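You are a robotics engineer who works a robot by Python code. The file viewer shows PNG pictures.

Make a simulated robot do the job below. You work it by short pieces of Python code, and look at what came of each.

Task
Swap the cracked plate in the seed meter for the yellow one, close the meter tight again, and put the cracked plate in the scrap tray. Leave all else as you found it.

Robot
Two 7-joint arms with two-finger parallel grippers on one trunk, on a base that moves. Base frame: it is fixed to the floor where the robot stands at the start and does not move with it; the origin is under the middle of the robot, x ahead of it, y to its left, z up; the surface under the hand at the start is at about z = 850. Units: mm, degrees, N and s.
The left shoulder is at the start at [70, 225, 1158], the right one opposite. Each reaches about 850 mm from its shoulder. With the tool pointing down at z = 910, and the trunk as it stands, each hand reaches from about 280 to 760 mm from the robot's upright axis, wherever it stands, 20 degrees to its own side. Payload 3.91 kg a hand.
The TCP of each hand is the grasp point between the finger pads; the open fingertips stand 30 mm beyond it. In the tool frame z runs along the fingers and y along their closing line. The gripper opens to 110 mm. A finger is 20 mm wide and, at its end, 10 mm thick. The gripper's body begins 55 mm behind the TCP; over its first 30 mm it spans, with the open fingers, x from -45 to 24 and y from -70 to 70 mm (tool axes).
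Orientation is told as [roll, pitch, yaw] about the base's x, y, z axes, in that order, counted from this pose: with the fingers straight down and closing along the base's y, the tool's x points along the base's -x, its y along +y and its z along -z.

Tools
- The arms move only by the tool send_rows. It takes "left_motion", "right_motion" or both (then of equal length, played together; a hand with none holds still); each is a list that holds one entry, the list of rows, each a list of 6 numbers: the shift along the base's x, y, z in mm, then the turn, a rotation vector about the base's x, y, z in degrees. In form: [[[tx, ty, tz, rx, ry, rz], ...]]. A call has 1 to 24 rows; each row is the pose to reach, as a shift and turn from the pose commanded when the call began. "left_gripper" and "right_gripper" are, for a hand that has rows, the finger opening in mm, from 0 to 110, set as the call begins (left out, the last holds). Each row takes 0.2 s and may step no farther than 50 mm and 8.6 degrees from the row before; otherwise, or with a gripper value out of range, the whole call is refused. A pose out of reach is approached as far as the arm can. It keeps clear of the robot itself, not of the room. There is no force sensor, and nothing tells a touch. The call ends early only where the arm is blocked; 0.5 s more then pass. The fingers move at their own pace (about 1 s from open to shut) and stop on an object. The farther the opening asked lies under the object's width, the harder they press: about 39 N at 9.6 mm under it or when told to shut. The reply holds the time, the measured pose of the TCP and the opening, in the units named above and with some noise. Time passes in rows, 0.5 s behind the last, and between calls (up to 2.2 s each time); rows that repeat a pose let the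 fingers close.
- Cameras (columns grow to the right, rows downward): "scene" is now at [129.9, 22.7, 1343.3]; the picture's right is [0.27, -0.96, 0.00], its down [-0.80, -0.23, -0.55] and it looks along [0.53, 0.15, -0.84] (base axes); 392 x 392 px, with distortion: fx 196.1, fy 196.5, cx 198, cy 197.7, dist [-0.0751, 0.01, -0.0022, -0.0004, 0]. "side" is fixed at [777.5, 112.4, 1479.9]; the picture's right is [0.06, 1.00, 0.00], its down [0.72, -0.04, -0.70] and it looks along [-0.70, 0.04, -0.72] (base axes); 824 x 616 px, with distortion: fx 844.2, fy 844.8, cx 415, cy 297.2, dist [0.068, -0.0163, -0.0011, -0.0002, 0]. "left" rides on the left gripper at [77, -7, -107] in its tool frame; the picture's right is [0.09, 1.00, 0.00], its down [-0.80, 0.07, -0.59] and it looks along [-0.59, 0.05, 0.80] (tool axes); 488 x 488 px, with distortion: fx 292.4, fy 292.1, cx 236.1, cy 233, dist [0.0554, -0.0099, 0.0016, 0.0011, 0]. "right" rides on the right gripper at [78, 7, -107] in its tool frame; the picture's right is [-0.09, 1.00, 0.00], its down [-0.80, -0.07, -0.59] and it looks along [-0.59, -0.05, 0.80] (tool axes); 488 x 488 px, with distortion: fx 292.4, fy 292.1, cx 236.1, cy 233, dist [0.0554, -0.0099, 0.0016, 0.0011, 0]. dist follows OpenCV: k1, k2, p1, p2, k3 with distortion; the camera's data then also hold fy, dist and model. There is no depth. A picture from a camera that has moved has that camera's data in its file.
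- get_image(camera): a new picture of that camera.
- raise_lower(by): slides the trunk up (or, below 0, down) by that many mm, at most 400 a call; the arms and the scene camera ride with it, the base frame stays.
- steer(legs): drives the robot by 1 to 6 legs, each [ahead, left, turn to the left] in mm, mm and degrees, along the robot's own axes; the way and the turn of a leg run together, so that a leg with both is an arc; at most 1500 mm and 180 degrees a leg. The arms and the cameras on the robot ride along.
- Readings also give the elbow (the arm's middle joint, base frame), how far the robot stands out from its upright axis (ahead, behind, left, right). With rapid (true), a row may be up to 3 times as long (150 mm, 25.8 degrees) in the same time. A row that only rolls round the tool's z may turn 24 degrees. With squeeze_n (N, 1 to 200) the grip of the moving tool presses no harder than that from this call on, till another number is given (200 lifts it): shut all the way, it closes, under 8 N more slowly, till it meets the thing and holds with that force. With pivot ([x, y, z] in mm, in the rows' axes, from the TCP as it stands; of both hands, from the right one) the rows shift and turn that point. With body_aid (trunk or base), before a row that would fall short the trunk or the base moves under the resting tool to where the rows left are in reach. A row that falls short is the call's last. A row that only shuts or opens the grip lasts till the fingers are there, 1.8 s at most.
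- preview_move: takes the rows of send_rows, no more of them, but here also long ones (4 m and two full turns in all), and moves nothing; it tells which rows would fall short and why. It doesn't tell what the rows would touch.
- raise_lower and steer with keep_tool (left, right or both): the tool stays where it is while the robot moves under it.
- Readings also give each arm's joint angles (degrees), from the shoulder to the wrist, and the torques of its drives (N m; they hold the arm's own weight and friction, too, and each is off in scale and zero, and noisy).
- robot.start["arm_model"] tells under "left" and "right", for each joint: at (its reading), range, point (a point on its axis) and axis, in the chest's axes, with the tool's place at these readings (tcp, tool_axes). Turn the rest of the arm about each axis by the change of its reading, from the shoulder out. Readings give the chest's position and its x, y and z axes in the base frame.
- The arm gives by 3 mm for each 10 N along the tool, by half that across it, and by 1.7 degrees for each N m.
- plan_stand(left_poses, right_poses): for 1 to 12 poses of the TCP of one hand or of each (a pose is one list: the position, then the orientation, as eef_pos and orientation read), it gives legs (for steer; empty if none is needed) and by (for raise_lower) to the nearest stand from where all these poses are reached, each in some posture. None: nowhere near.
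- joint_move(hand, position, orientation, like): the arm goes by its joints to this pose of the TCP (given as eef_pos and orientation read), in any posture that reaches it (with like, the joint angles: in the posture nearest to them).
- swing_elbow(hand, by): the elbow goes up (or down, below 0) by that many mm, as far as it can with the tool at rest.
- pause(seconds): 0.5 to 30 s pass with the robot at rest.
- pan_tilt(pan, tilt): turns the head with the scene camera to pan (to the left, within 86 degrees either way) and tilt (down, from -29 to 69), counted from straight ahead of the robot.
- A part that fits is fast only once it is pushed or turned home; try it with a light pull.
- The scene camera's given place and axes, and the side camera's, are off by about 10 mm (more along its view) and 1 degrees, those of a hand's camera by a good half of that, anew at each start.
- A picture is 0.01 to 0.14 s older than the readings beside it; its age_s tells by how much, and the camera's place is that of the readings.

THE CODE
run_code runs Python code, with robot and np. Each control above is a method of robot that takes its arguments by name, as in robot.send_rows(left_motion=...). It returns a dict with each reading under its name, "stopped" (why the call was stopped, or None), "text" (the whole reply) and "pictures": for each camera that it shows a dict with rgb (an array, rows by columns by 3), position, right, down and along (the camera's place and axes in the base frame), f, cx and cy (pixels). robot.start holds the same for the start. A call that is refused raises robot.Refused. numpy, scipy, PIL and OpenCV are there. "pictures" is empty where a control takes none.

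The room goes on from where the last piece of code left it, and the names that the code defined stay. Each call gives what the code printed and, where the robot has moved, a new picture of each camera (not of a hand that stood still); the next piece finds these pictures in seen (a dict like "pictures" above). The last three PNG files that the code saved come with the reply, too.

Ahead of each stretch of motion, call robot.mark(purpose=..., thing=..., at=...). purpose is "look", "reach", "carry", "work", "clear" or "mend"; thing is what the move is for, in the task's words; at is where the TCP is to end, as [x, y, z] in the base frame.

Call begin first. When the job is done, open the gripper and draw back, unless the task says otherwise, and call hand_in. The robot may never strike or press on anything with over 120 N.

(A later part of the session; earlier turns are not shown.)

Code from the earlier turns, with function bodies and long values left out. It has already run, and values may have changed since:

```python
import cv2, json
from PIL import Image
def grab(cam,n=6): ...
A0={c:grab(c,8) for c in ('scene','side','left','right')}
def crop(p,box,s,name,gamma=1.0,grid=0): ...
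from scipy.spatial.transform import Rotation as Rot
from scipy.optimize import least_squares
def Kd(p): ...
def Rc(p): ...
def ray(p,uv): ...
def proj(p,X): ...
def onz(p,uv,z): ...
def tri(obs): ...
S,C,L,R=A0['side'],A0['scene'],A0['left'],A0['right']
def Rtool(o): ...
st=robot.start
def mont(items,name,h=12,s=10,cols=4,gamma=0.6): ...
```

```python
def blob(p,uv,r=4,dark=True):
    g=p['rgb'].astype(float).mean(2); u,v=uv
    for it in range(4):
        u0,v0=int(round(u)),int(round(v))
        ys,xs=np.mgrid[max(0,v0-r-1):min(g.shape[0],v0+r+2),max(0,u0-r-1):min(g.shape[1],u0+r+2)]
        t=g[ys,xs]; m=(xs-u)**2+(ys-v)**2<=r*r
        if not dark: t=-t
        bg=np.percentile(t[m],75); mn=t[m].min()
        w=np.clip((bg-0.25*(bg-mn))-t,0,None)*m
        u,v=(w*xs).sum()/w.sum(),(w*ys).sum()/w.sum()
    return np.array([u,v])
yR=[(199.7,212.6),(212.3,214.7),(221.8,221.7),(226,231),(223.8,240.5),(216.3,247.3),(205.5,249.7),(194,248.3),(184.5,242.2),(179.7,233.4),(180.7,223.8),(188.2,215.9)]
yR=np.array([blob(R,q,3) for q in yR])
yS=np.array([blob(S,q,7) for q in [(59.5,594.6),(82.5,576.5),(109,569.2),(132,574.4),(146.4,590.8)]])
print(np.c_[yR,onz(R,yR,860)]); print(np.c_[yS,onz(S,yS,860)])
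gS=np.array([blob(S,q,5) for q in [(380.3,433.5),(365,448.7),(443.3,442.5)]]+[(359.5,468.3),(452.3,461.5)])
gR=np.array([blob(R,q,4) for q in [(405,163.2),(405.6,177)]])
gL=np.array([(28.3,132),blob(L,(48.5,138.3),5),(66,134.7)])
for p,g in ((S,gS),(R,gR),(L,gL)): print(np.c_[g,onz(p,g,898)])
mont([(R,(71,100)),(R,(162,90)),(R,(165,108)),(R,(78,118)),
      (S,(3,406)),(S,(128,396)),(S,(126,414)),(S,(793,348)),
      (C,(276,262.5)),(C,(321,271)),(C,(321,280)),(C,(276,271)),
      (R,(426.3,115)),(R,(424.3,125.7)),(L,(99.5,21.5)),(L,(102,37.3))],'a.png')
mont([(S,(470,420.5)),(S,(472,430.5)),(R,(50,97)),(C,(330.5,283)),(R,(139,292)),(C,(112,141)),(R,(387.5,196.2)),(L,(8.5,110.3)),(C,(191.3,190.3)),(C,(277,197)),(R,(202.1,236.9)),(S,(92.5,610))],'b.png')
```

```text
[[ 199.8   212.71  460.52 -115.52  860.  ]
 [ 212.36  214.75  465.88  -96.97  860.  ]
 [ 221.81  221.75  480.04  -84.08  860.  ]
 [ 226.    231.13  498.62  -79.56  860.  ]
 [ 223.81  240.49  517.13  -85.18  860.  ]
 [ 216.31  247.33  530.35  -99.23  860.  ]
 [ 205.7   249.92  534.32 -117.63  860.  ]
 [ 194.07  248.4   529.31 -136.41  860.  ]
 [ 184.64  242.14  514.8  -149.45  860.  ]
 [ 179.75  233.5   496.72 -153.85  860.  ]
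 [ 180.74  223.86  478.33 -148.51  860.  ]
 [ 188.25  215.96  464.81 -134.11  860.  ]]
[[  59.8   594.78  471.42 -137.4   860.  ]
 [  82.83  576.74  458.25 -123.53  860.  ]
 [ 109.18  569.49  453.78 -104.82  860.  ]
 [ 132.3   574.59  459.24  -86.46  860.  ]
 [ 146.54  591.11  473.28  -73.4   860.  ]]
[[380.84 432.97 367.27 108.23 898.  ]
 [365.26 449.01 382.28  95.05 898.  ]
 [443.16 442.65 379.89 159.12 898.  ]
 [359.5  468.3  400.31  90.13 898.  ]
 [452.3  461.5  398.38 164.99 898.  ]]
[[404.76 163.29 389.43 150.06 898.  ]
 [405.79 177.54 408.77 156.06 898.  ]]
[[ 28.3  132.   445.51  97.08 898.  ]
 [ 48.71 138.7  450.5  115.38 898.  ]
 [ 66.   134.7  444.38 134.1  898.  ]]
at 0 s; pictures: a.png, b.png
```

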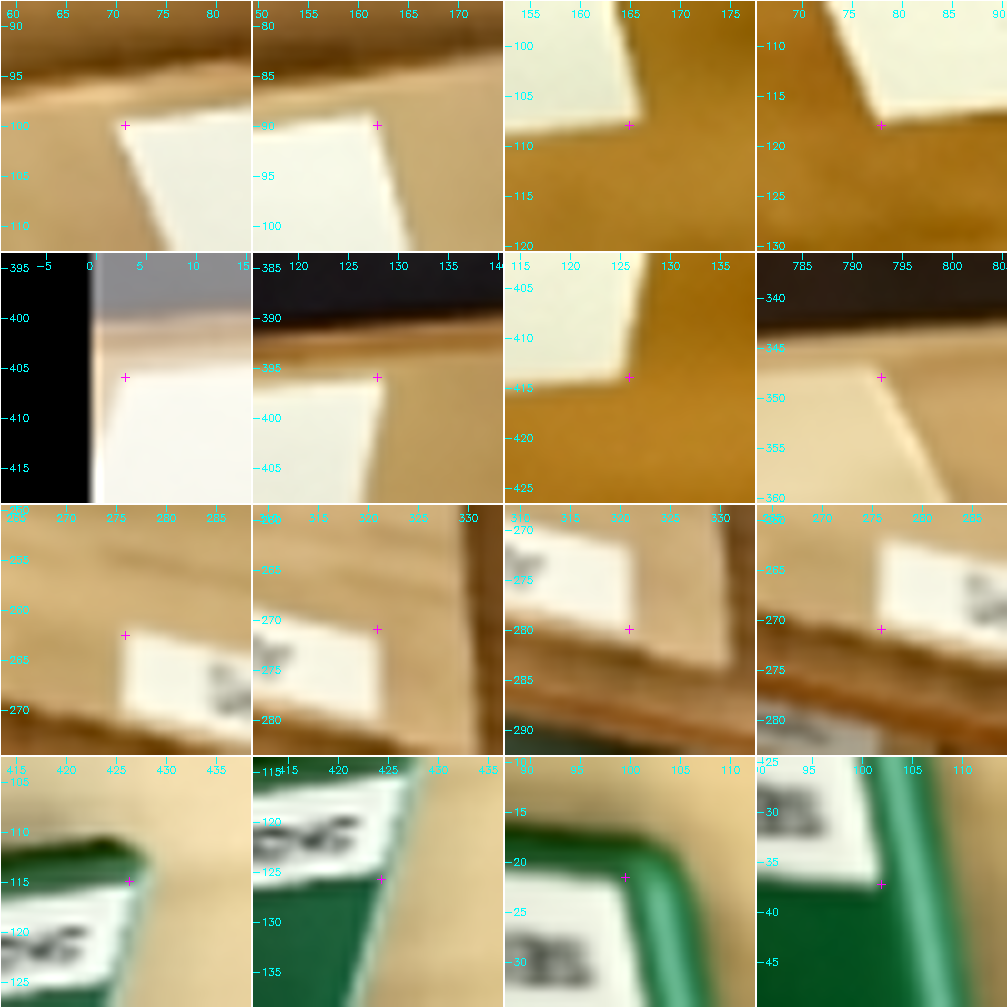

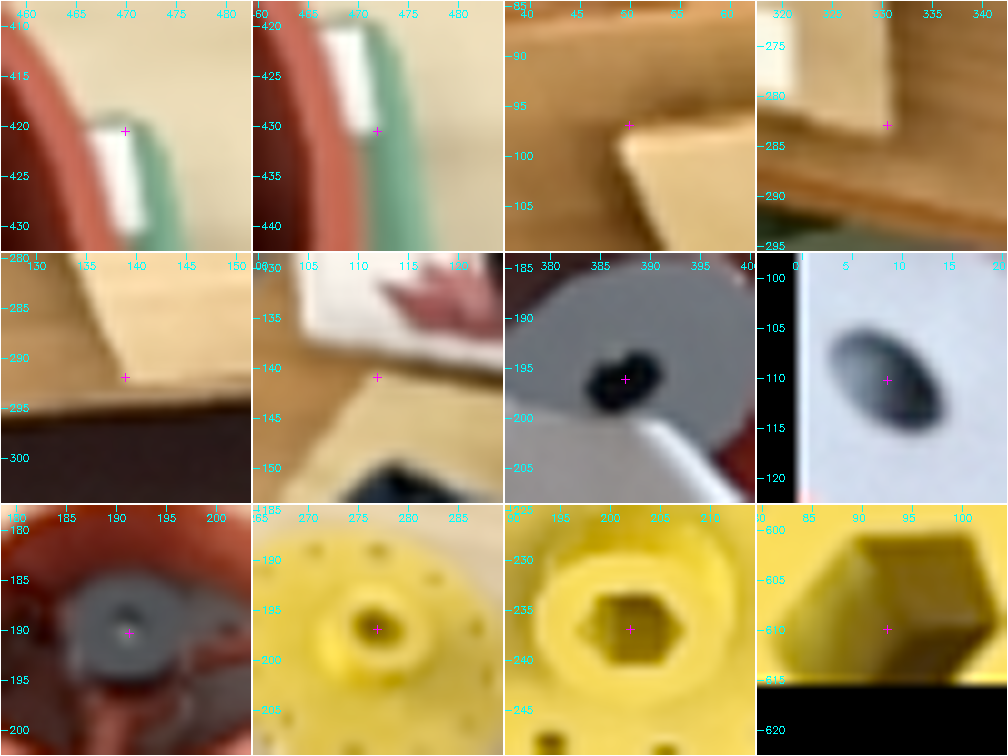

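```python
r=robot.get_image(camera='right'); print(r.keys())
print(np.array([robot.get_image(camera='right')['pictures']['right']['position'] for i in range(4)]))
for c in A0: A0[c]['cam']=c
PAR={}  # name:(value, prior, sigma)
def par(n,v,s): 
    v=np.atleast_1d(np.array(v,float)); PAR[n]=[v.copy(),v.copy(),np.ones_like(v)*s]
OBS=[]
def cor(p,q=None):
    q=q or {k:v[0] for k,v in PAR.items()}
    d=q['cam_'+p['cam']]; R0=Rc(p); o=dict(p)
    pos=p['position']+R0@d[:3]; R1=R0@Rot.from_rotvec(np.radians(d[3:])).as_matrix()
    if 'vid' in p and p['vid'] in q:
        e=q[p['vid']]; pos=pos+e[:3]; R1=Rot.from_rotvec(np.radians(e[3:])).as_matrix()@R1
    o['position']=pos; o['right'],o['down'],o['along']=R1.T
    return o
par('cam_side',[0]*6,[7,7,12,.8,.8,.8]);par('cam_scene',[0]*6,[7,7,12,.8,.8,.8])
par('cam_left',[0]*6,[4,4,6,.5,.5,.5]);par('cam_right',[0]*6,[4,4,6,.5,.5,.5])
par('tip',[10,30,55],[.7,.7,.4]); par('screw',[24,-62,25,45,-24],10)
def toolpt(T,Rt,f): return lambda q: T+Rt@np.array(f(q))
TL=(np.array(st['left_eef_pos']),Rtool(st['left_orientation'])); TR=(np.array(st['right_eef_pos']),Rtool(st['right_orientation']))
tip=lambda sx,sy:(lambda q:[sx*q['tip'][0],sy*q['tip'][2],q['tip'][1]])
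scr=lambda i,f:(lambda q:[q['screw'][0] if f>0 else q['screw'][4],[-q['screw'][3],-q['screw'][2],q['screw'][2],q['screw'][3]][i],q['screw'][1]])
def ob(p,f,uv,s=0.5,tag=''): OBS.append((p,f,np.array(uv,float),s,tag))
for (sx,sy),uv in zip([(1,-1),(-1,-1),(1,1),(-1,1)],[(121.7,192.5),(133.2,222.5),(338,173.8),(332.6,206)]): ob(R,toolpt(*TR,tip(sx,sy)),uv,.7,'Rtip')
for (sx,sy),uv in zip([(1,-1),(-1,-1),(1,1),(-1,1)],[(125,182),(130.8,213),(344,196),(332.5,226)]): ob(L,toolpt(*TL,tip(sx,sy)),uv,.9,'Ltip')
for T,(sx,sy),uv in [(TR,(1,-1),(77.6,192.7)),(TR,(-1,-1),(71.5,210.3)),(TR,(-1,1),(234.8,204.5)),(TL,(-1,-1),(603.5,322.3)),(TL,(1,1),(764.6,293)),(TL,(-1,1),(775,313.8))]: ob(S,toolpt(*T,tip(sx,sy)),uv,.8,'Stip')
for i,uv in enumerate([(19.5,329.8),(107.4,323.1),(324.4,309),(420.8,304.3)]): ob(R,toolpt(*TR,scr(i,1)),uv,.6,'Rscr')
for i,uv in enumerate([(33,324.9),(132,327.5),(353,337.9),(442,343)]): ob(L,toolpt(*TL,scr(i,1)),uv,.6,'Lscr')
for T,i,uv in [(TR,0,(35,102.7)),(TR,1,(70.6,101.6)),(TR,2,(156.6,99.2)),(TR,3,(191.6,98.1)),(TL,0,(652.8,226.1)),(TL,1,(689.6,224.4)),(TL,2,(817,217.8))]: ob(S,toolpt(*T,scr(i,-1)),uv,.6,'Sscr')
par('yel',[495,-115,860,183,37],[20,20,20,20,10]); par('gry',[408,120,898,80],[20,20,20,30]); par('tab',[855],20)
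par('nutz',[942],20); par('yhubz',[875],20)
def yh(k): return lambda q:q['yel'][:3]+q['yel'][4]*np.array([np.cos(np.radians(q['yel'][3]-30*k)),np.sin(np.radians(q['yel'][3]-30*k)),0])
def gh(k): return lambda q:q['gry'][:3]+q['yel'][4]*np.array([np.cos(np.radians(q['gry'][3]+30*k)),np.sin(np.radians(q['gry'][3]+30*k)),0])
for k in range(12): ob(R,yh(k),yR[k],.3,'yR')
for k,uv in zip([10,11,0,1,2],yS): ob(S,yh(k),uv,.4,'yS')
for p,g,c in ((S,gS,(403,127)),(R,gR,(413,118)),(L,gL,(413,114))):
    W=onz(p,g,898)[:,:2]-c; print(np.degrees(np.arctan2(W[:,1],W[:,0])),np.hypot(*W.T))
```

```text
dict_keys(['stopped', 'text', 'taken', 'pictures'])
[[ 226.5  -39.  1236.9]
 [ 226.5  -39.  1236.9]
 [ 226.5  -39.  1236.9]
 [ 226.5  -39.  1236.9]]
[-152.28 -122.97  125.74  -94.17   96.93] [40.36 38.09 39.57 36.97 38.27]
[126.32  96.35] [39.79 38.3 ]
[-27.5    2.11  32.63] [36.65 37.52 37.26]
at 0 s; pictures: none, as the robot has not moved
```

```python
par('gry',[408,120,898,3],[20,20,20,30])
for k,uv in zip([-5,-4,4,-3,3],gS): ob(S,gh(k),uv,.7,'gS')
for k,uv in zip([4,3],gR): ob(R,gh(k),uv,.5,'gR')
for k,uv in zip([-1,0,1],gL): ob(L,gh(k),uv,.7,'gL')
nut=lambda q:np.r_[q['gry'][:2],q['nutz']]
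for p,uv in [(S,(405.1,435.9)),(R,(387.4,196.4)),(L,(8.5,110.3)),(C,(191.1,189.9))]: ob(p,nut,uv,.5,'nut')
yhub=lambda q:np.r_[q['yel'][:2],q['yhubz']]
for p,uv in [(S,(92.7,609.7)),(R,(202.1,236.9)),(C,(276.8,196.8))]: ob(p,yhub,uv,.6,'yhub')
def tabpt(name,obs,s=.6):
    par(name,onz(obs[0][0],obs[0][1],855)[:2],50)
    for p,uv in obs: ob(p,(lambda q,n=name:np.r_[q[n],q['tab']]),uv,s,name)
def freept(name,obs,s=.6):
    par(name,tri(obs)[0],50)
    for p,uv in obs: ob(p,(lambda q,n=name:q[n]),uv,s,name)
tabpt('l1',[(R,(70,99.6)),(S,(2.8,405.3)),(C,(321.4,280.3))])
tabpt('l2',[(R,(161.7,88.8)),(S,(128.7,396.2)),(C,(275.5,270.7))])
tabpt('l3',[(R,(166.6,107.5)),(S,(125.6,414.2)),(C,(275.8,262))])
tabpt('l4',[(R,(77.6,117.8)),(C,(321.2,271))])
tabpt('c1',[(R,(48.7,98)),(C,(331,284))],1)
freept('m1',[(R,(426.3,115)),(L,(99.2,21.8)),(S,(470.2,420))],.8)
freept('m2',[(R,(424,125.7)),(L,(102.2,37.2)),(S,(472,430.9))],.8)
def solve(verbose=True):
    names=list(PAR); sz=[len(PAR[n][0]) for n in names]; ix=np.r_[0,np.cumsum(sz)]
    unp=lambda x:{n:x[ix[i]:ix[i+1]] for i,n in enumerate(names)}
    x0=np.concatenate([PAR[n][0] for n in names]); pr=np.concatenate([PAR[n][1] for n in names]); sg=np.concatenate([PAR[n][2] for n in names])
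    groups={}
    for o in OBS: groups.setdefault(id(o[0]),[]).append(o)
    def res(x,raw=False):
        q=unp(x); out=[]; tags=[]
        for g in groups.values():
            p=cor(g[0][0],q); X=np.array([o[1](q) for o in g]); e=proj(p,X)-np.array([o[2] for o in g])
            if raw: tags+= [(o[0]['cam'],o[4],ee) for o,ee in zip(g,e)]
            out.append((e/np.array([o[3] for o in g])[:,None]).ravel())
        if raw: return tags
        return np.concatenate(out+[(x-pr)/sg])
    s=least_squares(res,x0,loss='soft_l1',f_scale=2,x_scale=np.minimum(sg,5))
    cov=np.linalg.inv(s.jac.T@s.jac); sd=unp(np.sqrt(np.diag(cov))); q=unp(s.x)
    for n in names: PAR[n][0]=q[n].copy()
    if verbose:
        print('cost',s.cost,len(s.fun))
        for n in names:
            if verbose is True or n in verbose: print(n,q[n],'+-',sd[n])
        print([(c,t,np.round(e,1).tolist()) for c,t,e in res(s.x,True) if np.abs(e).max()>1.2])
    return q
q=solve()
```

```text
cost 136.78230338251595 224
cam_side [-1.7   3.27 -1.68  0.   -0.23  0.39] +- [1.07 2.52 0.76 0.24 0.1  0.05]
cam_scene [-0.3  -1.94 -3.09  0.32 -0.26  0.52] +- [4.48 4.56 3.23 0.5  0.5  0.25]
cam_left [ 0.63 -3.85  0.44 -0.16  0.16  0.57] +- [0.22 0.71 0.74 0.23 0.12 0.1 ]
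cam_right [ 3.4  -0.75 -1.89  0.1   0.15  0.33] +- [0.19 0.69 0.74 0.2  0.09 0.08]
tip [ 9.6  29.96 55.85] +- [0.15 0.68 0.2 ]
screw [ 22.94 -64.11  25.35  46.12 -23.32] +- [0.51 0.8  0.12 0.18 0.77]
yel [ 494.13 -111.51  862.13  178.01   36.95] +- [0.76 0.67 1.33 0.2  0.13]
gry [406.46 121.9  902.84   1.4 ] +- [0.62 0.31 1.08 0.41]
tab [858.71] +- [1.55]
nutz [942.86] +- [0.99]
yhubz [874.56] +- [1.48]
l1 [ 288.84 -236.84] +- [0.96 1.1 ]
l2 [ 286.23 -126.64] +- [0.93 0.8 ]
l3 [ 306.75 -125.78] +- [0.91 0.8 ]
l4 [ 309.83 -236.81] +- [1.09 1.31]
c1 [ 285.47 -260.34] +- [1.32 1.64]
m1 [343.22 181.17 870.44] +- [0.88 0.52 1.44]
m2 [354.86 181.55 870.87] +- [0.88 0.52 1.44]
[('side', 'Sscr', [-36.4, 1.5])]
at 0 s; pictures: none, as the robot has not moved
```

```python
for i,o in enumerate(OBS):
    if o[4]=='Sscr' and o[2][0]>800: OBS[i]=(S,toolpt(*TL,scr(3,-1)),o[2],o[3],o[4])
q=solve()
def circ(c,r,n=72,a0=0):
    a=np.radians(a0+np.arange(n)*360/n); return np.array(c)+r*np.c_[np.cos(a),np.sin(a),0*a]
def overlay(p,box,s,name,curves,gamma=0.6,dots=True):
    pc=cor(p)
    a=np.clip(p['rgb'].astype(float),0,255); a=(255*(a/255)**gamma).astype(np.uint8)
    im=Image.fromarray(a).crop(box); a=np.array(im.resize((int(im.width*s),int(im.height*s)),Image.BICUBIC))
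    cols=[(0,255,255),(255,255,0),(255,0,255),(0,255,0),(255,255,255),(0,128,255)]
    for i,cv in enumerate(curves):
        uv=(proj(pc,np.atleast_2d(cv))-box[:2]+.5)*s-.5
        for u,v in uv: cv2.circle(a,(int(round(u)),int(round(v))),1,cols[i%6],-1)
    for x in range((box[0]//10+1)*10,box[2],10):
        X=int((x-box[0]+.5)*s); cv2.line(a,(X,0),(X,6),(0,255,255),1)
        if s>3.5 or x%20==0: cv2.putText(a,str(x),(X-10,17),0,0.35,(0,255,255),1)
    for y in range((box[1]//10+1)*10,box[3],10):
        Y=int((y-box[1]+.5)*s); cv2.line(a,(0,Y),(6,Y),(0,255,255),1)
        if s>3.5 or y%20==0: cv2.putText(a,str(y),(8,Y+4),0,0.35,(0,255,255),1)
    Image.fromarray(a).save(name)
def fitcirc(c,obs,z0,r0):
    def f(x): return np.concatenate([np.hypot(*(onz(cor(p),np.array(uv,float),x[0])[:,:2]-c).T)-x[1] for p,uv in obs])
    s=least_squares(f,[z0,r0]); return s.x,s.fun
c=q['gry'][:2]
print('rim out',fitcirc(c,[(S,[(405,385.8),(339.5,440),(470.7,440),(405,494.8)]),(R,[(435.3,180),(403,153.5)]),(L,[(35,166),(75.5,131)])],940,52))
print('rim in',fitcirc(c,[(S,[(405,389.3),(344,440),(465.3,440),(405,489.7)]),(R,[(431.5,180),(403,156.8)]),(L,[(35,162.2),(70,129)])],940,49))
print('red bottom',fitcirc(c,[(S,[(405,520.8),(360,503),(455,500)]),(R,[(390,141.2)]),(L,[(91.5,117),(10,32.7)])],905,52))
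print('green bottom',fitcirc(c,[(S,[(407,541.8),(360,524)]),(R,[(327,172)]),(L,[(103.7,104)])],870,52))
print(onz(cor(S),[(384.7,436),(425.7,436),(405,419.3),(405,453.3)],q['nutz'][0])-np.r_[c,0])
```

```text
cost 14.729303354720905 224
cam_side [-1.74  1.72 -1.94 -0.15 -0.21  0.37] +- [1.05 2.41 0.74 0.23 0.1  0.04]
cam_scene [-0.38 -1.86 -2.84  0.36 -0.25  0.51] +- [4.48 4.57 3.23 0.51 0.5  0.25]
cam_left [ 0.65 -4.11  0.72 -0.24  0.16  0.57] +- [0.22 0.7  0.73 0.22 0.11 0.1 ]
cam_right [ 3.33 -1.03 -1.63  0.02  0.17  0.33] +- [0.19 0.68 0.73 0.19 0.09 0.08]
tip [ 9.59 29.96 55.8 ] +- [0.15 0.68 0.19]
screw [ 23.12 -63.95  25.24  45.98 -22.89] +- [0.49 0.79 0.1  0.16 0.71]
yel [ 494.64 -111.46  862.1   178.03   36.96] +- [0.73 0.67 1.33 0.2  0.13]
gry [406.79 122.02 902.69   1.36] +- [0.6  0.3  1.08 0.4 ]
tab [858.34] +- [1.54]
nutz [942.79] +- [0.99]
yhubz [874.61] +- [1.48]
l1 [ 289.36 -236.83] +- [0.94 1.09]
l2 [ 286.73 -126.6 ] +- [0.91 0.79]
l3 [ 307.24 -125.75] +- [0.89 0.8 ]
l4 [ 310.36 -236.83] +- [1.07 1.3 ]
c1 [ 285.99 -260.35] +- [1.3  1.63]
m1 [343.65 181.3  870.24] +- [0.85 0.52 1.44]
m2 [355.29 181.67 870.68] +- [0.86 0.51 1.44]
[]
rim out (array([940.76,  49.81]), array([-0.01,  0.41,  0.2 , -0.2 , -0.44, -0.26,  0.09,  0.2 ]))
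rim in (array([941.18,  45.96]), array([-0.03,  0.8 , -0.07, -0.28, -0.44,  0.23, -0.  , -0.21]))
red bottom (array([905.46,  50.22]), array([ 0.25, -0.61,  0.06,  0.07,  0.07,  0.17]))
green bottom (array([873.92,  50.77]), array([-0.04,  0.05, -0.3 ,  0.3 ]))
[[ -0.9  -15.64 942.79]
 [  1.17  15.6  942.79]
 [-15.38   0.65 942.79]
 [ 15.65  -0.98 942.79]]
at 0 s; pictures: none, as the robot has not moved
```

```python
AM=st['arm_model']
def fk(h,j,chest=None,full=False):
    m=AM[h]; Rm=np.eye(3); t=np.zeros(3); pts=[];axs=[]
    for i in range(7):
        a=np.array(m['axis'][i]);a/=np.linalg.norm(a); p=np.array(m['point'][i])
        pts.append(Rm@p+t); axs.append(Rm@a)
        Ri=Rot.from_rotvec(a*np.radians(j[i]-m['at'][i])).as_matrix()
        t=Rm@(p-Ri@p)+t; Rm=Rm@Ri
    cp,ca=chest or (np.array(st['chest position']),np.array(st['chest axes']).T)
    T=cp+ca@(Rm@np.array(m['tcp'])+t); Rt=ca@Rm@np.array(m['tool_axes']).T
    if full: return T,Rt,np.array(pts)@ca.T+cp,np.array(axs)@ca.T
    return T,Rt
print(fk('left',st['left_joint angles'])[0],fk('right',st['right_joint angles'])[0])
for h in ('left','right'):
    T=np.array(st[h+'_eef_pos']); d=np.array([406.8,122,960])-T
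    for sgn in (-1,1):
        rows=[[d[0],d[1],d[2]+60,0,0,0],[*d,0,0,0]]+[[*d,0,0,sgn*a] for a in range(20,361,20)]
        try:
            r=robot.preview_move(**{h+'_motion':[rows]}); print(h,sgn,r['text'])
        except robot.Refused as e: print(h,sgn,'ref',e)
print(r.keys())
```

```text
[ 403.38  308.24 1103.27] [ 301.28  -46.16 1132.35]
left -1 left hand would fall short: row 20 (row 20: joint 2, 7 at its end (1 is at the shoulder); short by 2.0 mm and 15.0 degrees; another posture of the arm reaches the last pose; with body_aid the robot looks for a place from which the rows are in reach)
left 1 left hand would fall short: row 3, 4, 5, 6, 7, 8, 9, 10, 11, 12 (row 3: joint 1, 5, 7 at its end (1 is at the shoulder); short by 1.0 mm and 16.0 degrees; another posture of the arm reaches the last pose; with body_aid the robot looks for a place from which the rows are in reach)
right -1 right hand would fall short: row 20 (row 20: joint 5, 7 at its end (1 is at the shoulder); short by 1.0 mm and 7.0 degrees; another posture of the arm reaches the last pose; with body_aid the robot looks for a place from which the rows are in reach)
right 1 right hand would fall short: row 3, 4, 5, 6, 7, 8, 9, 10, 11, 12 (row 3: the arm would meet the robot's body; short by 0.0 mm and 7.0 degrees; another posture of the arm reaches the last pose; with body_aid the robot looks for a place from which the rows are in reach)
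dict_keys(['stopped', 'text', 'right hand would fall short', 'pictures'])
at 0 s; pictures: scene, side
```

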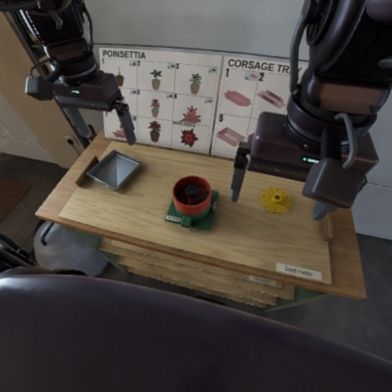

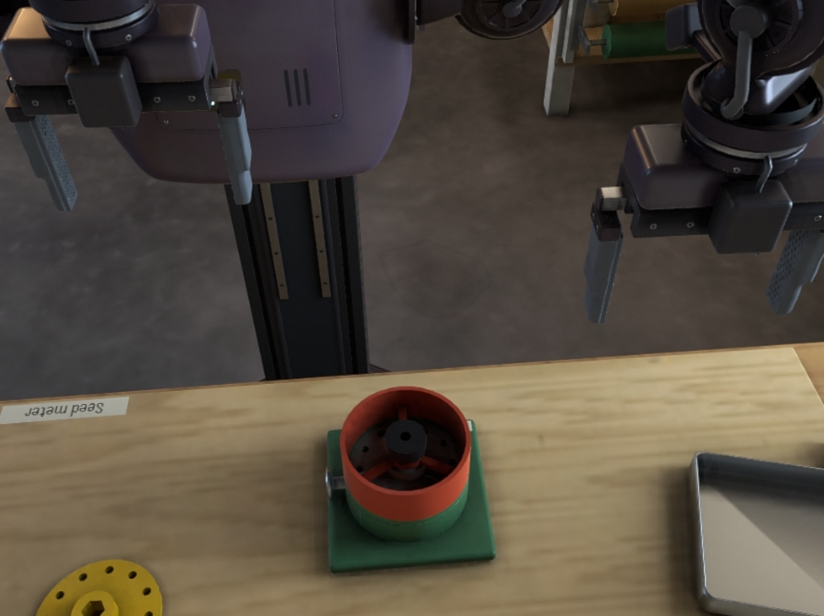

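```python
def rect(p,c,z,half=25,s=16,gamma=0.5,stretch=True):
    # top view: image up=+x, left=+y
    n=int(2*half*s); g=(np.arange(n)+.5)/s-half
    Y,X=np.meshgrid(c[1]-g,c[0]-g)
    uv=proj(cor(p),np.c_[X.ravel(),Y.ravel(),np.full(X.size,z)]).astype(np.float32).reshape(n,n,2)
    a=cv2.remap(p['rgb'].astype(np.float32),uv[...,0],uv[...,1],cv2.INTER_CUBIC)
    a=(np.clip(a,0,255)/255)**gamma
    if stretch:
        lo,hi=np.percentile(a,0.5),np.percentile(a,99.5); a=(a-lo)/(hi-lo)
    a=(np.clip(a,0,1)*255).astype(np.uint8).copy()
    cv2.drawMarker(a,(n//2,n//2),(0,255,255),cv2.MARKER_CROSS,15,1)
    for k in range(-int(half)//5*5,int(half)+1,5):
        X=int((k+half)*s); cv2.line(a,(X,0),(X,6),(0,255,255),1); cv2.line(a,(0,X),(6,X),(0,255,255),1)
    return a
S2=grab('side',24); S2['cam']='side'
c=q['gry'][:2].copy()
Image.fromarray(np.hstack([rect(S2,c,942.8,22,14),rect(L,c,942.8,22,14)])).save('a.png')
cv=[circ([*c,942.8],16),circ([*c,928],16),circ([*c,920],12),circ([*c,915],15),circ([*c,902.7],15)]
overlay(S2,(355,395,460,495),9,'b.png',cv,0.45)
crop(S2,(355,395,460,495),9,'c.png',0.45,10)
```

```text
at 0 s; pictures: a.png, b.png, c.png
```

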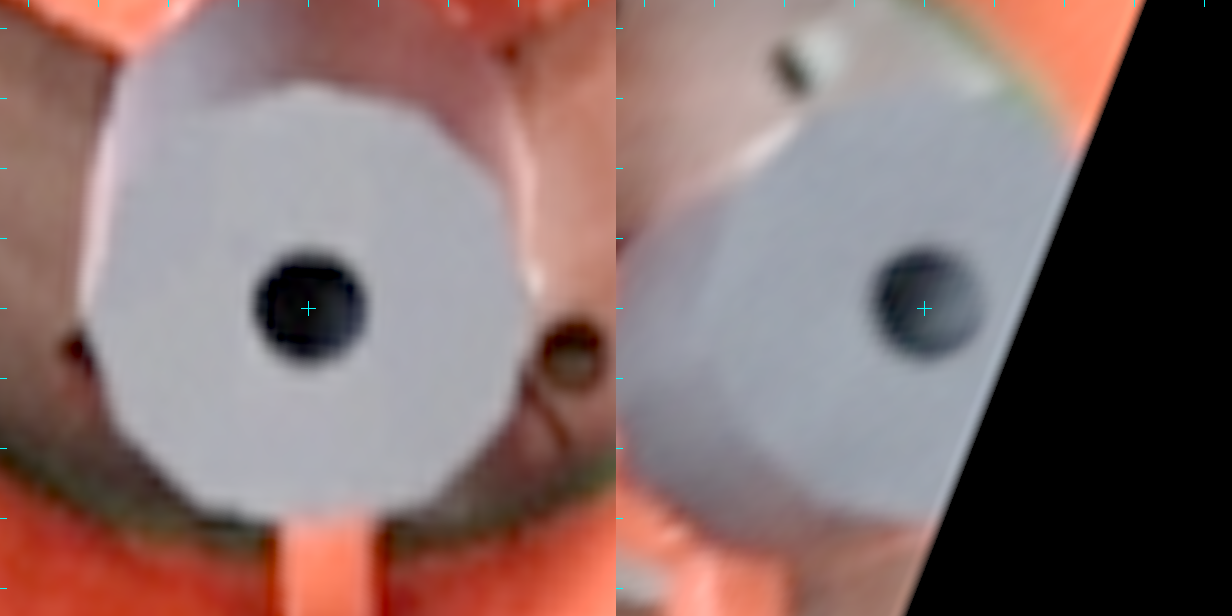

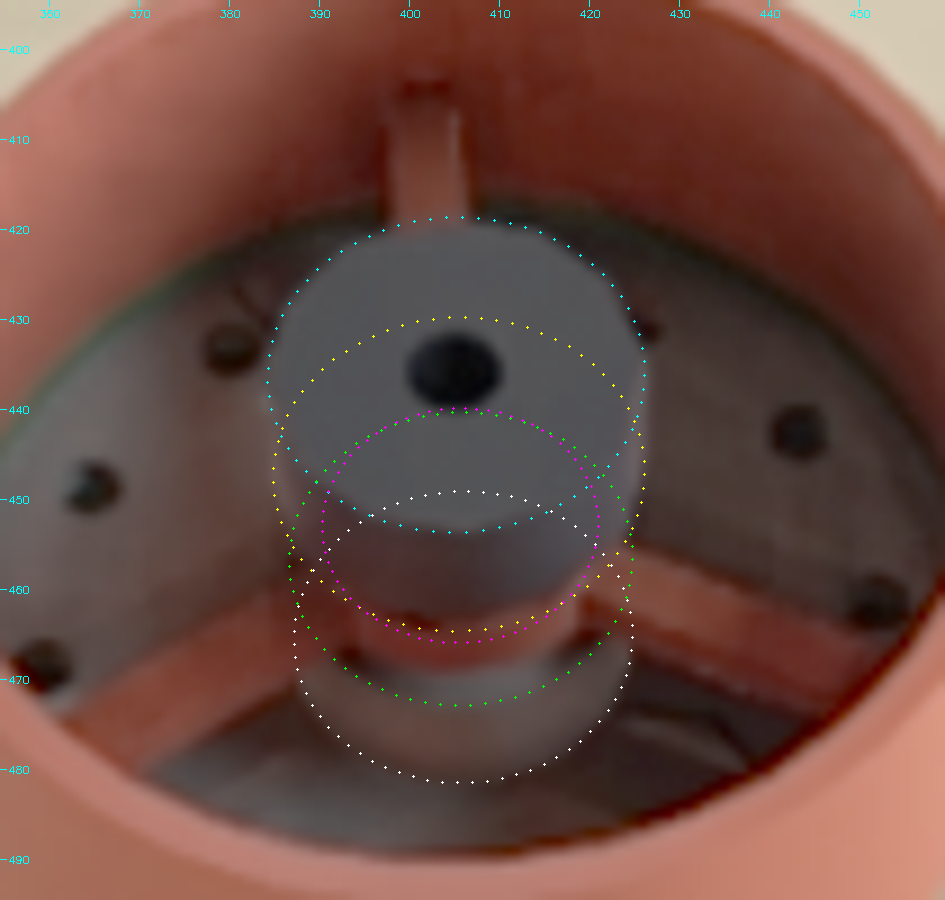

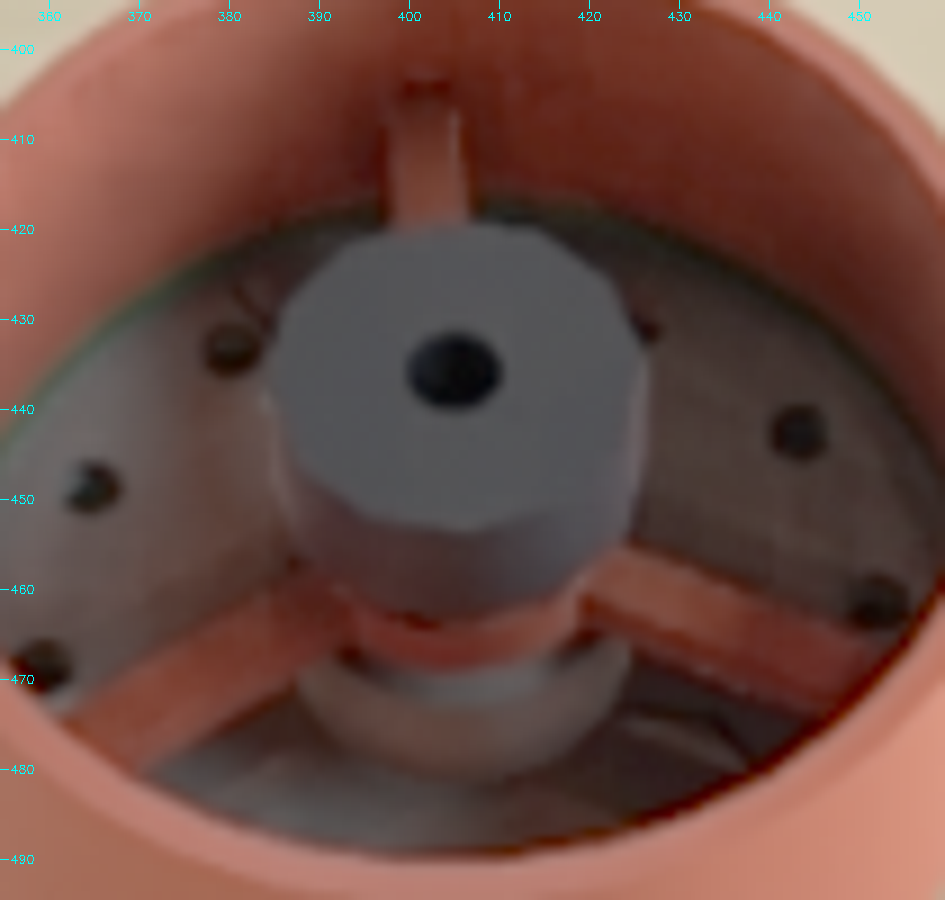

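```python
for z in (920,922,924,926,928): print(z,onz(cor(S2),(401.7,404),z)[:2]-c)
CMD={'left':dict(p=np.array(st['left_eef_pos'],float),yaw=0.1),'right':dict(p=np.array(st['right_eef_pos'],float),yaw=-0.1)}
LOG=[]
def ease(n):
    t=np.arange(1,n+1)/n; return 0.5*t+0.5*(1-np.cos(np.pi*t))/2
def line(h,p,yaw=None,n=6,e=True,start=None):
    p0,y0=start if start is not None else (CMD[h]['p'],CMD[h]['yaw'])
    yaw=y0 if yaw is None else yaw
    t=ease(n) if e else np.arange(1,n+1)/n
    return [np.r_[p0+(np.array(p,float)-p0)*s,y0+(yaw-y0)*s] for s in t]
def torows(h,W): return [[float(x) for x in np.r_[w[:3]-CMD[h]['p'],0,0,w[3]-CMD[h]['yaw']]] for w in W]
def show(r,hs=('left','right')):
    print('t',r.get('time'),'stopped',r['stopped'])
    for h in hs:
        print(' ',h,'pos',r[h+'_eef_pos'],'ori',r[h+'_orientation'],'gap',r[h+'_finger_gap'],'| cmd',CMD[h]['p'],round(CMD[h]['yaw'],1))
        print('    j',r[h+'_joint angles'],'tq',r[h+'_joint torques'])
def go(left=None,right=None,lg=None,rg=None,preview=False,**kw):
    a={}
    n=max(len(left or []),len(right or []))
    hs=[]
    for h,W,g in (('left',left,lg),('right',right,rg)):
        if W:
            W=list(W)+[W[-1]]*(n-len(W)); a[h+'_motion']=[torows(h,W)]; hs.append(h)
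            if g is not None and not preview: a[h+'_gripper']=g
    if preview:
        print(robot.preview_move(**a)['text']); return
    r=robot.send_rows(**a,**kw)
    for h,W in (('left',left),('right',right)):
        if W: CMD[h]['p']=np.array(W[-1][:3]); CMD[h]['yaw']=W[-1][3]
    LOG.append(r); show(r,hs)
    if r['stopped']: print(r['text'])
    return r
W=line('right',[406.8,122,1000],-345,20)
print(np.abs(np.diff(np.array(W),axis=0)).max(0))
go(right=W+[np.r_[406.8,122,960,-345]],preview=True)
```

```text
920 [-47.35  -0.74]
922 [-45.84  -0.77]
924 [-44.34  -0.81]
926 [-42.84  -0.85]
928 [-41.34  -0.89]
[ 6.62 10.74  8.33 22.11]
every row is in reach
at 0 s; pictures: scene, side
```

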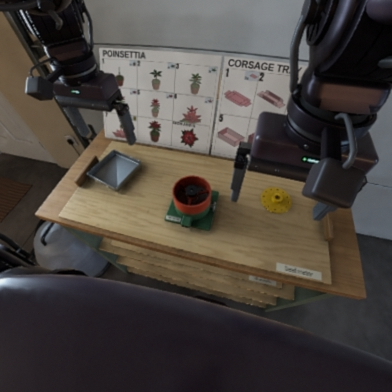

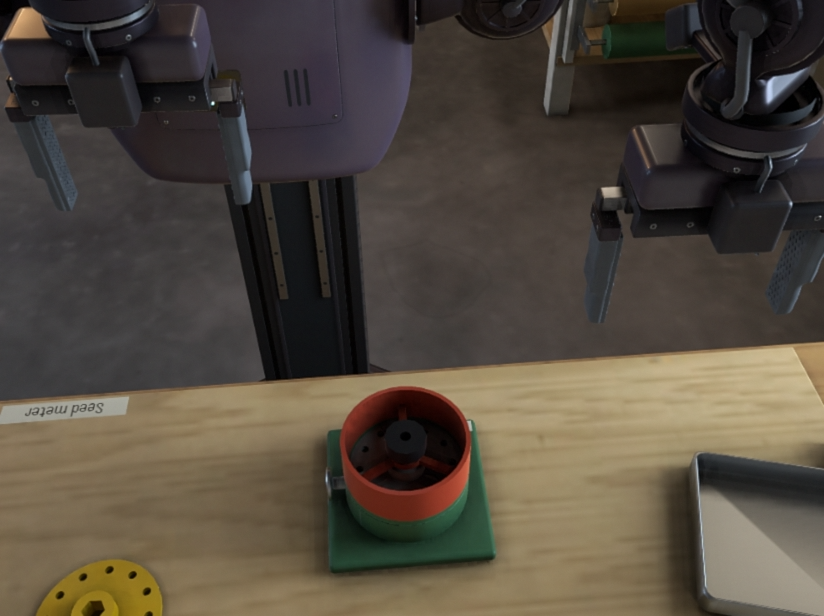

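```python
robot.mark(purpose='reach',thing='black nut of the seed meter',at=[406.8,122,957.5])
W=line('right',[406.8,122,992],-345,21)
r=go(right=W,rg=48,rapid=True)
show(r,('left',))
```

```text
t 5.4 stopped None
  right pos [405.9, 120.9, 992.8] ori [-0.1, 0.0, 15.3] gap 48.7 | cmd [406.8 122.  992. ] -345.0
    j [119.5, -8.2, -102.6, 84.7, -75.8, 30.5, 168.2] tq [14.04, 5.06, 6.82, -6.31, -0.14, -0.01, 0.06]
t 5.4 stopped None
  left pos [405.6, 309.7, 1100.8] ori [0.0, 0.1, 0.1] gap 109.9 | cmd [ 405.6  309.4 1100.6] 0.1
    j [-10.3, 135.8, 27.7, 114.2, -78.3, 45.1, 134.9] tq [8.61, 6.4, 5.98, -5.85, 0.0, 0.03, 0.0]
at 5 s; pictures: scene, right, side
```

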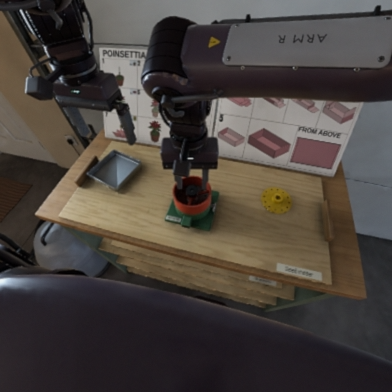

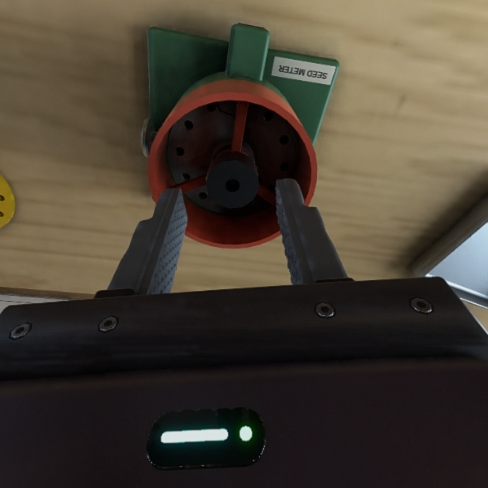

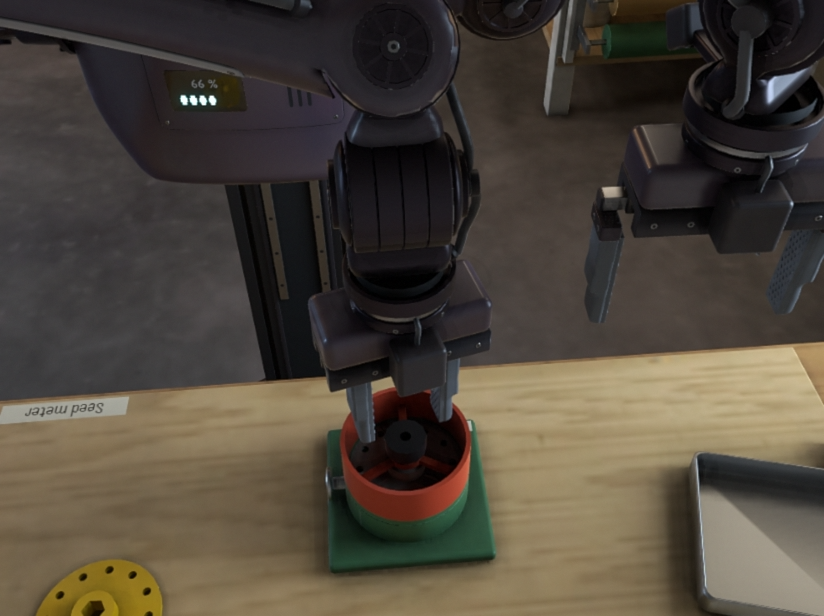

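```python
NV=[0]
def view(cam,n=6):
    p=grab(cam,n); p['cam']=cam
    if cam in('left','right'):
        NV[0]+=1; p['vid']='v%d'%NV[0]; par(p['vid'],[0]*6,[.25]*3+[.07]*3)
    return p
R1=view('right'); S1=view('side')
q={k:v[0] for k,v in PAR.items()}
T1=(np.array(r['right_eef_pos']),Rtool(r['right_orientation']))
pc=cor(R1)
it=[(R1,proj(pc,f(q))) for f in [nut,lambda q:q['m1'],lambda q:q['m2']]+[gh(k) for k in (2,3,4,5,7,8,9,10,11)]]
it+=[(S1,proj(cor(S1),toolpt(*T1,scr(i,-1))(q))) for i in (0,1,2,3)]
mont(it,'a.png',h=10,s=11)
print([np.round(i[1],1) for i in it])
overlay(R1,(135,15,345,255),4.2,'b.png',[circ([*c,941],50),circ([*c,942.8],16,12),circ([*c,928.8],16,12),circ([*c,905.5],50)],0.5)
```

```text
[array([233. , 184.3]), array([335.3,  65.4]), array([329.5,  84.7]), array([271.7, 187.6]), array([284.3, 165.5]), array([284. , 138.9]), array([268.9, 115. ]), array([211.7, 105.8]), array([189. , 124.3]), array([180.4, 150.5]), array([186.3, 175.8]), array([203.2, 194.5]), array([343.7, 379.1]), array([374.8, 370.9]), array([448.4, 351.3]), array([477.7, 343.5])]
at 5 s; pictures: a.png, b.png
```

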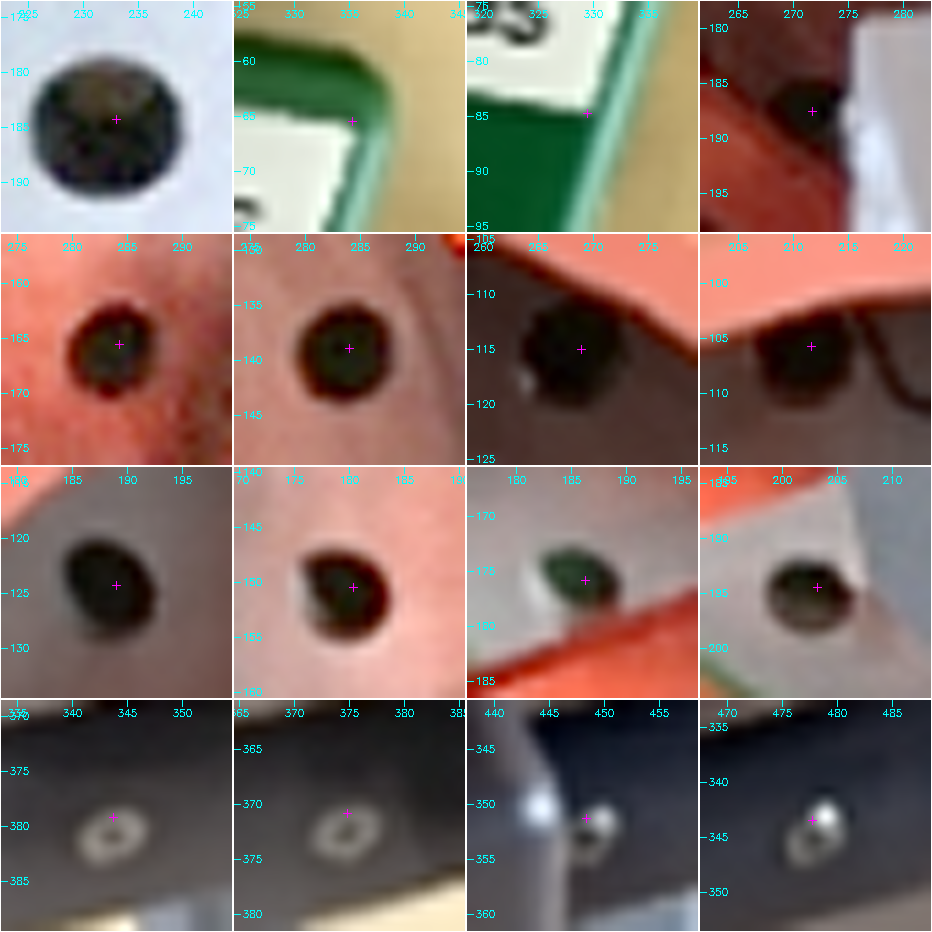

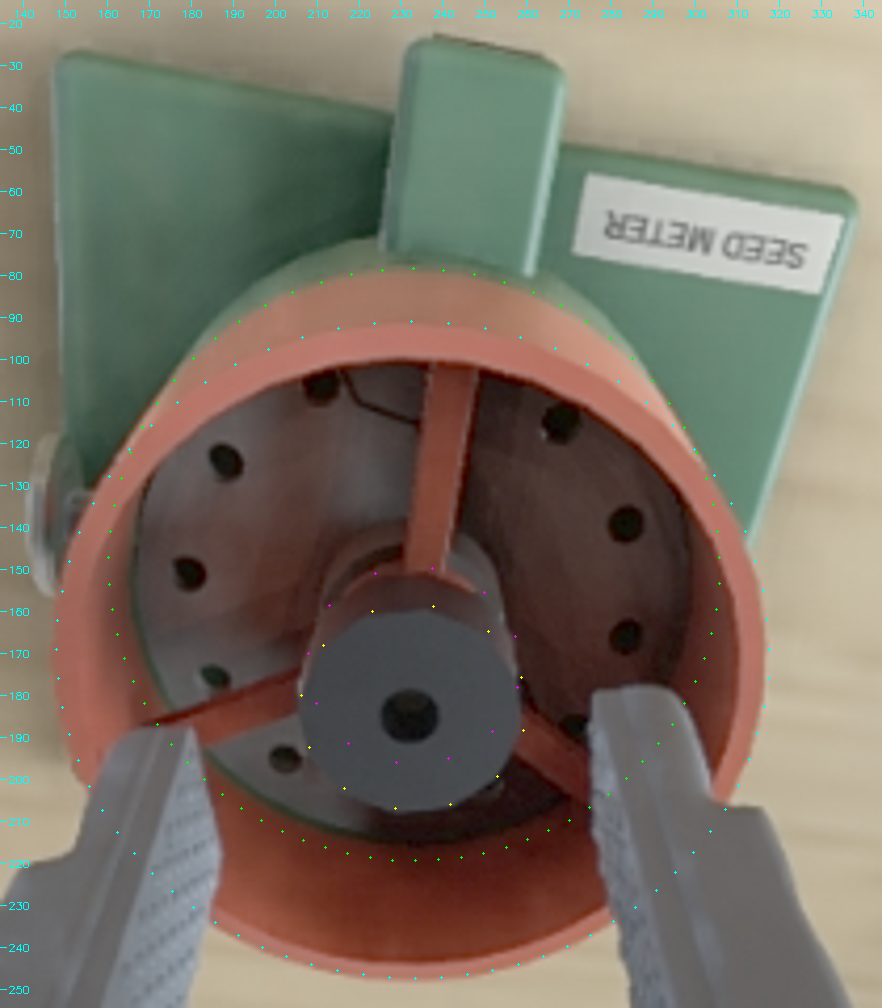

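```python
ob(R1,nut,(232,185.2),.4,'nut1'); ob(R1,lambda q:q['m1'],(335.3,65.6),.6); ob(R1,lambda q:q['m2'],(329.6,84.8),.6)
for k,uv in zip((3,4,5,8,9,11),[(283.7,166.1),(283.5,139.4),(268.2,115.5),(188.4,124.8),(179.5,151.2),(202.5,195.4)]): ob(R1,gh(k),uv,.5,'g1')
for i,uv in enumerate([(343.6,380.8),(374.7,372.6),(448.6,353),(478,345)]): ob(S1,toolpt(*T1,scr(i,-1)),uv,.7,'S1scr')
q=solve(['gry','yel','tab','nutz','cam_right','cam_side','cam_left','v1','tip'])
```

```text
cost 21.82339984630147 256
cam_side [-1.36  5.06 -1.74  0.18 -0.24  0.34] +- [0.99 1.81 0.69 0.17 0.09 0.04]
cam_left [ 0.75 -4.23  0.68 -0.28  0.09  0.55] +- [0.2  0.57 0.7  0.15 0.1  0.09]
cam_right [ 3.16 -1.19 -1.67 -0.05  0.28  0.33] +- [0.16 0.57 0.69 0.14 0.08 0.08]
tip [ 9.6  29.94 55.8 ] +- [0.15 0.68 0.18]
yel [ 494.36 -110.56  863.18  178.03   36.88] +- [0.56 0.55 1.17 0.2  0.12]
gry [406.67 122.14 903.86   1.46] +- [0.36 0.25 0.92 0.22]
tab [860.15] +- [1.37]
nutz [943.67] +- [0.86]
v1 [-0.1   0.19 -0.07  0.03  0.02  0.02] +- [0.24 0.22 0.24 0.06 0.06 0.07]
[]
at 5 s; pictures: none, as the robot has not moved
```

```python
c=q['gry'][:2].copy()
r=go(right=line('right',[407.5,123.1,957.5],-345,4))
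```

```text
t 6.6 stopped None
  right pos [406.4, 121.7, 957.8] ori [-0.1, 0.0, 15.3] gap 48.7 | cmd [407.5 123.1 957.5] -345.0
    j [115.6, -8.9, -104.5, 84.9, -73.6, 26.7, 169.2] tq [13.7, 3.69, 6.43, -6.24, 0.04, 0.01, -0.04]
at 7 s; pictures: scene, right, side
```

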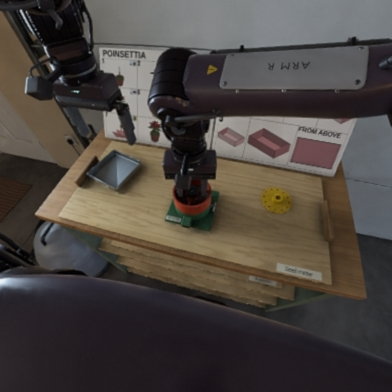

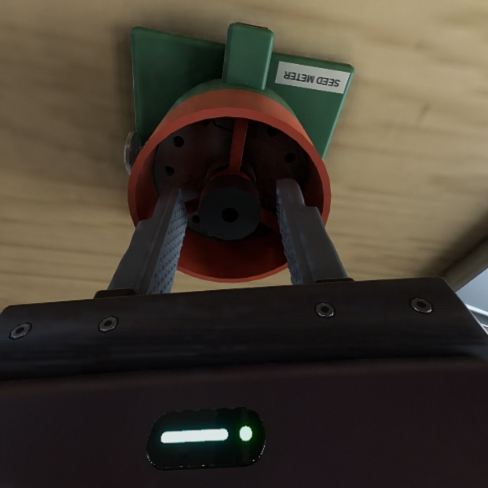

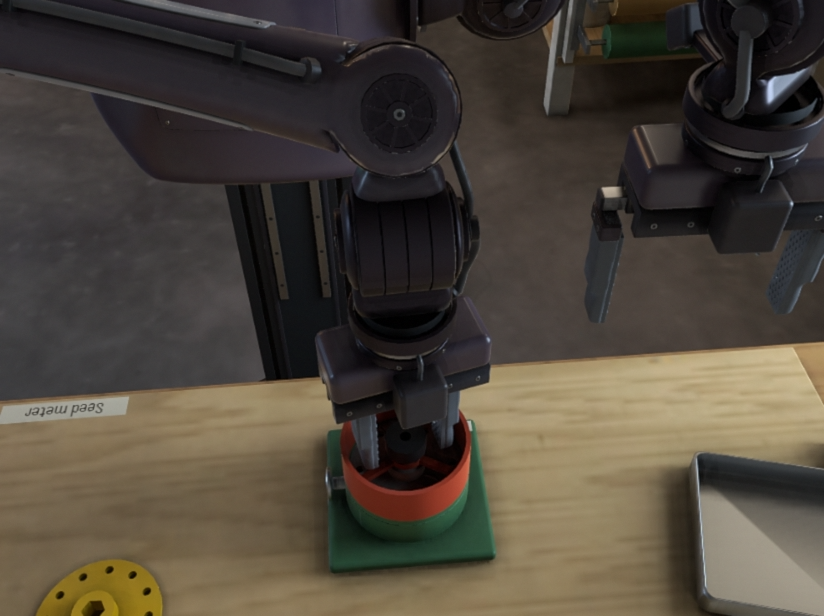

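```python
R2=view('right')
def here(h): return [np.r_[CMD[h]['p'],CMD[h]['yaw']]]
r=go(right=here('right'),rg=0)
R3=view('right'); S3=view('side')
robot.mark(purpose='work',thing='black nut of the seed meter (unscrew)',at=[406.7,122.1,958])
r=go(right=line('right',CMD['right']['p']+[0,0,.1],-320,4,e=False))
R4=view('right'); S4=view('side')
def pair(ps,box,s,name,gamma=.5):
    ims=[]
    for p in ps:
        crop(p,box,s,'_t.png',gamma,10 if s>3 else 20); ims.append(np.array(Image.open('_t.png')))
    import os; os.remove('_t.png')
    Image.fromarray(np.hstack(ims)).save(name)
pair([R3,R4],(160,130,300,280),4.5,'a.png',.45)
pair([S3,S4],(315,400,505,585),3.3,'b.png',.55)
```

```text
t 7.5 stopped None
  right pos [406.3, 121.7, 957.7] ori [-0.1, -0.2, 15.4] gap 29.7 | cmd [407.5 123.1 957.5] -345.0
    j [116.3, -9.0, -105.2, 85.6, -72.5, 26.9, 169.8] tq [12.77, 3.49, 6.04, -4.53, -0.27, 0.27, 0.15]
t 8.7 stopped None
  right pos [405.8, 122.3, 959.1] ori [0.0, -0.1, 40.0] gap 29.0 | cmd [407.5 123.1 957.6] -320.0
    j [118.6, -9.2, -107.6, 86.5, -69.1, 29.2, 146.8] tq [14.52, 4.43, 5.84, -7.05, -0.17, -0.15, -0.19]
at 9 s; pictures: scene, right, side, a.png, b.png
```

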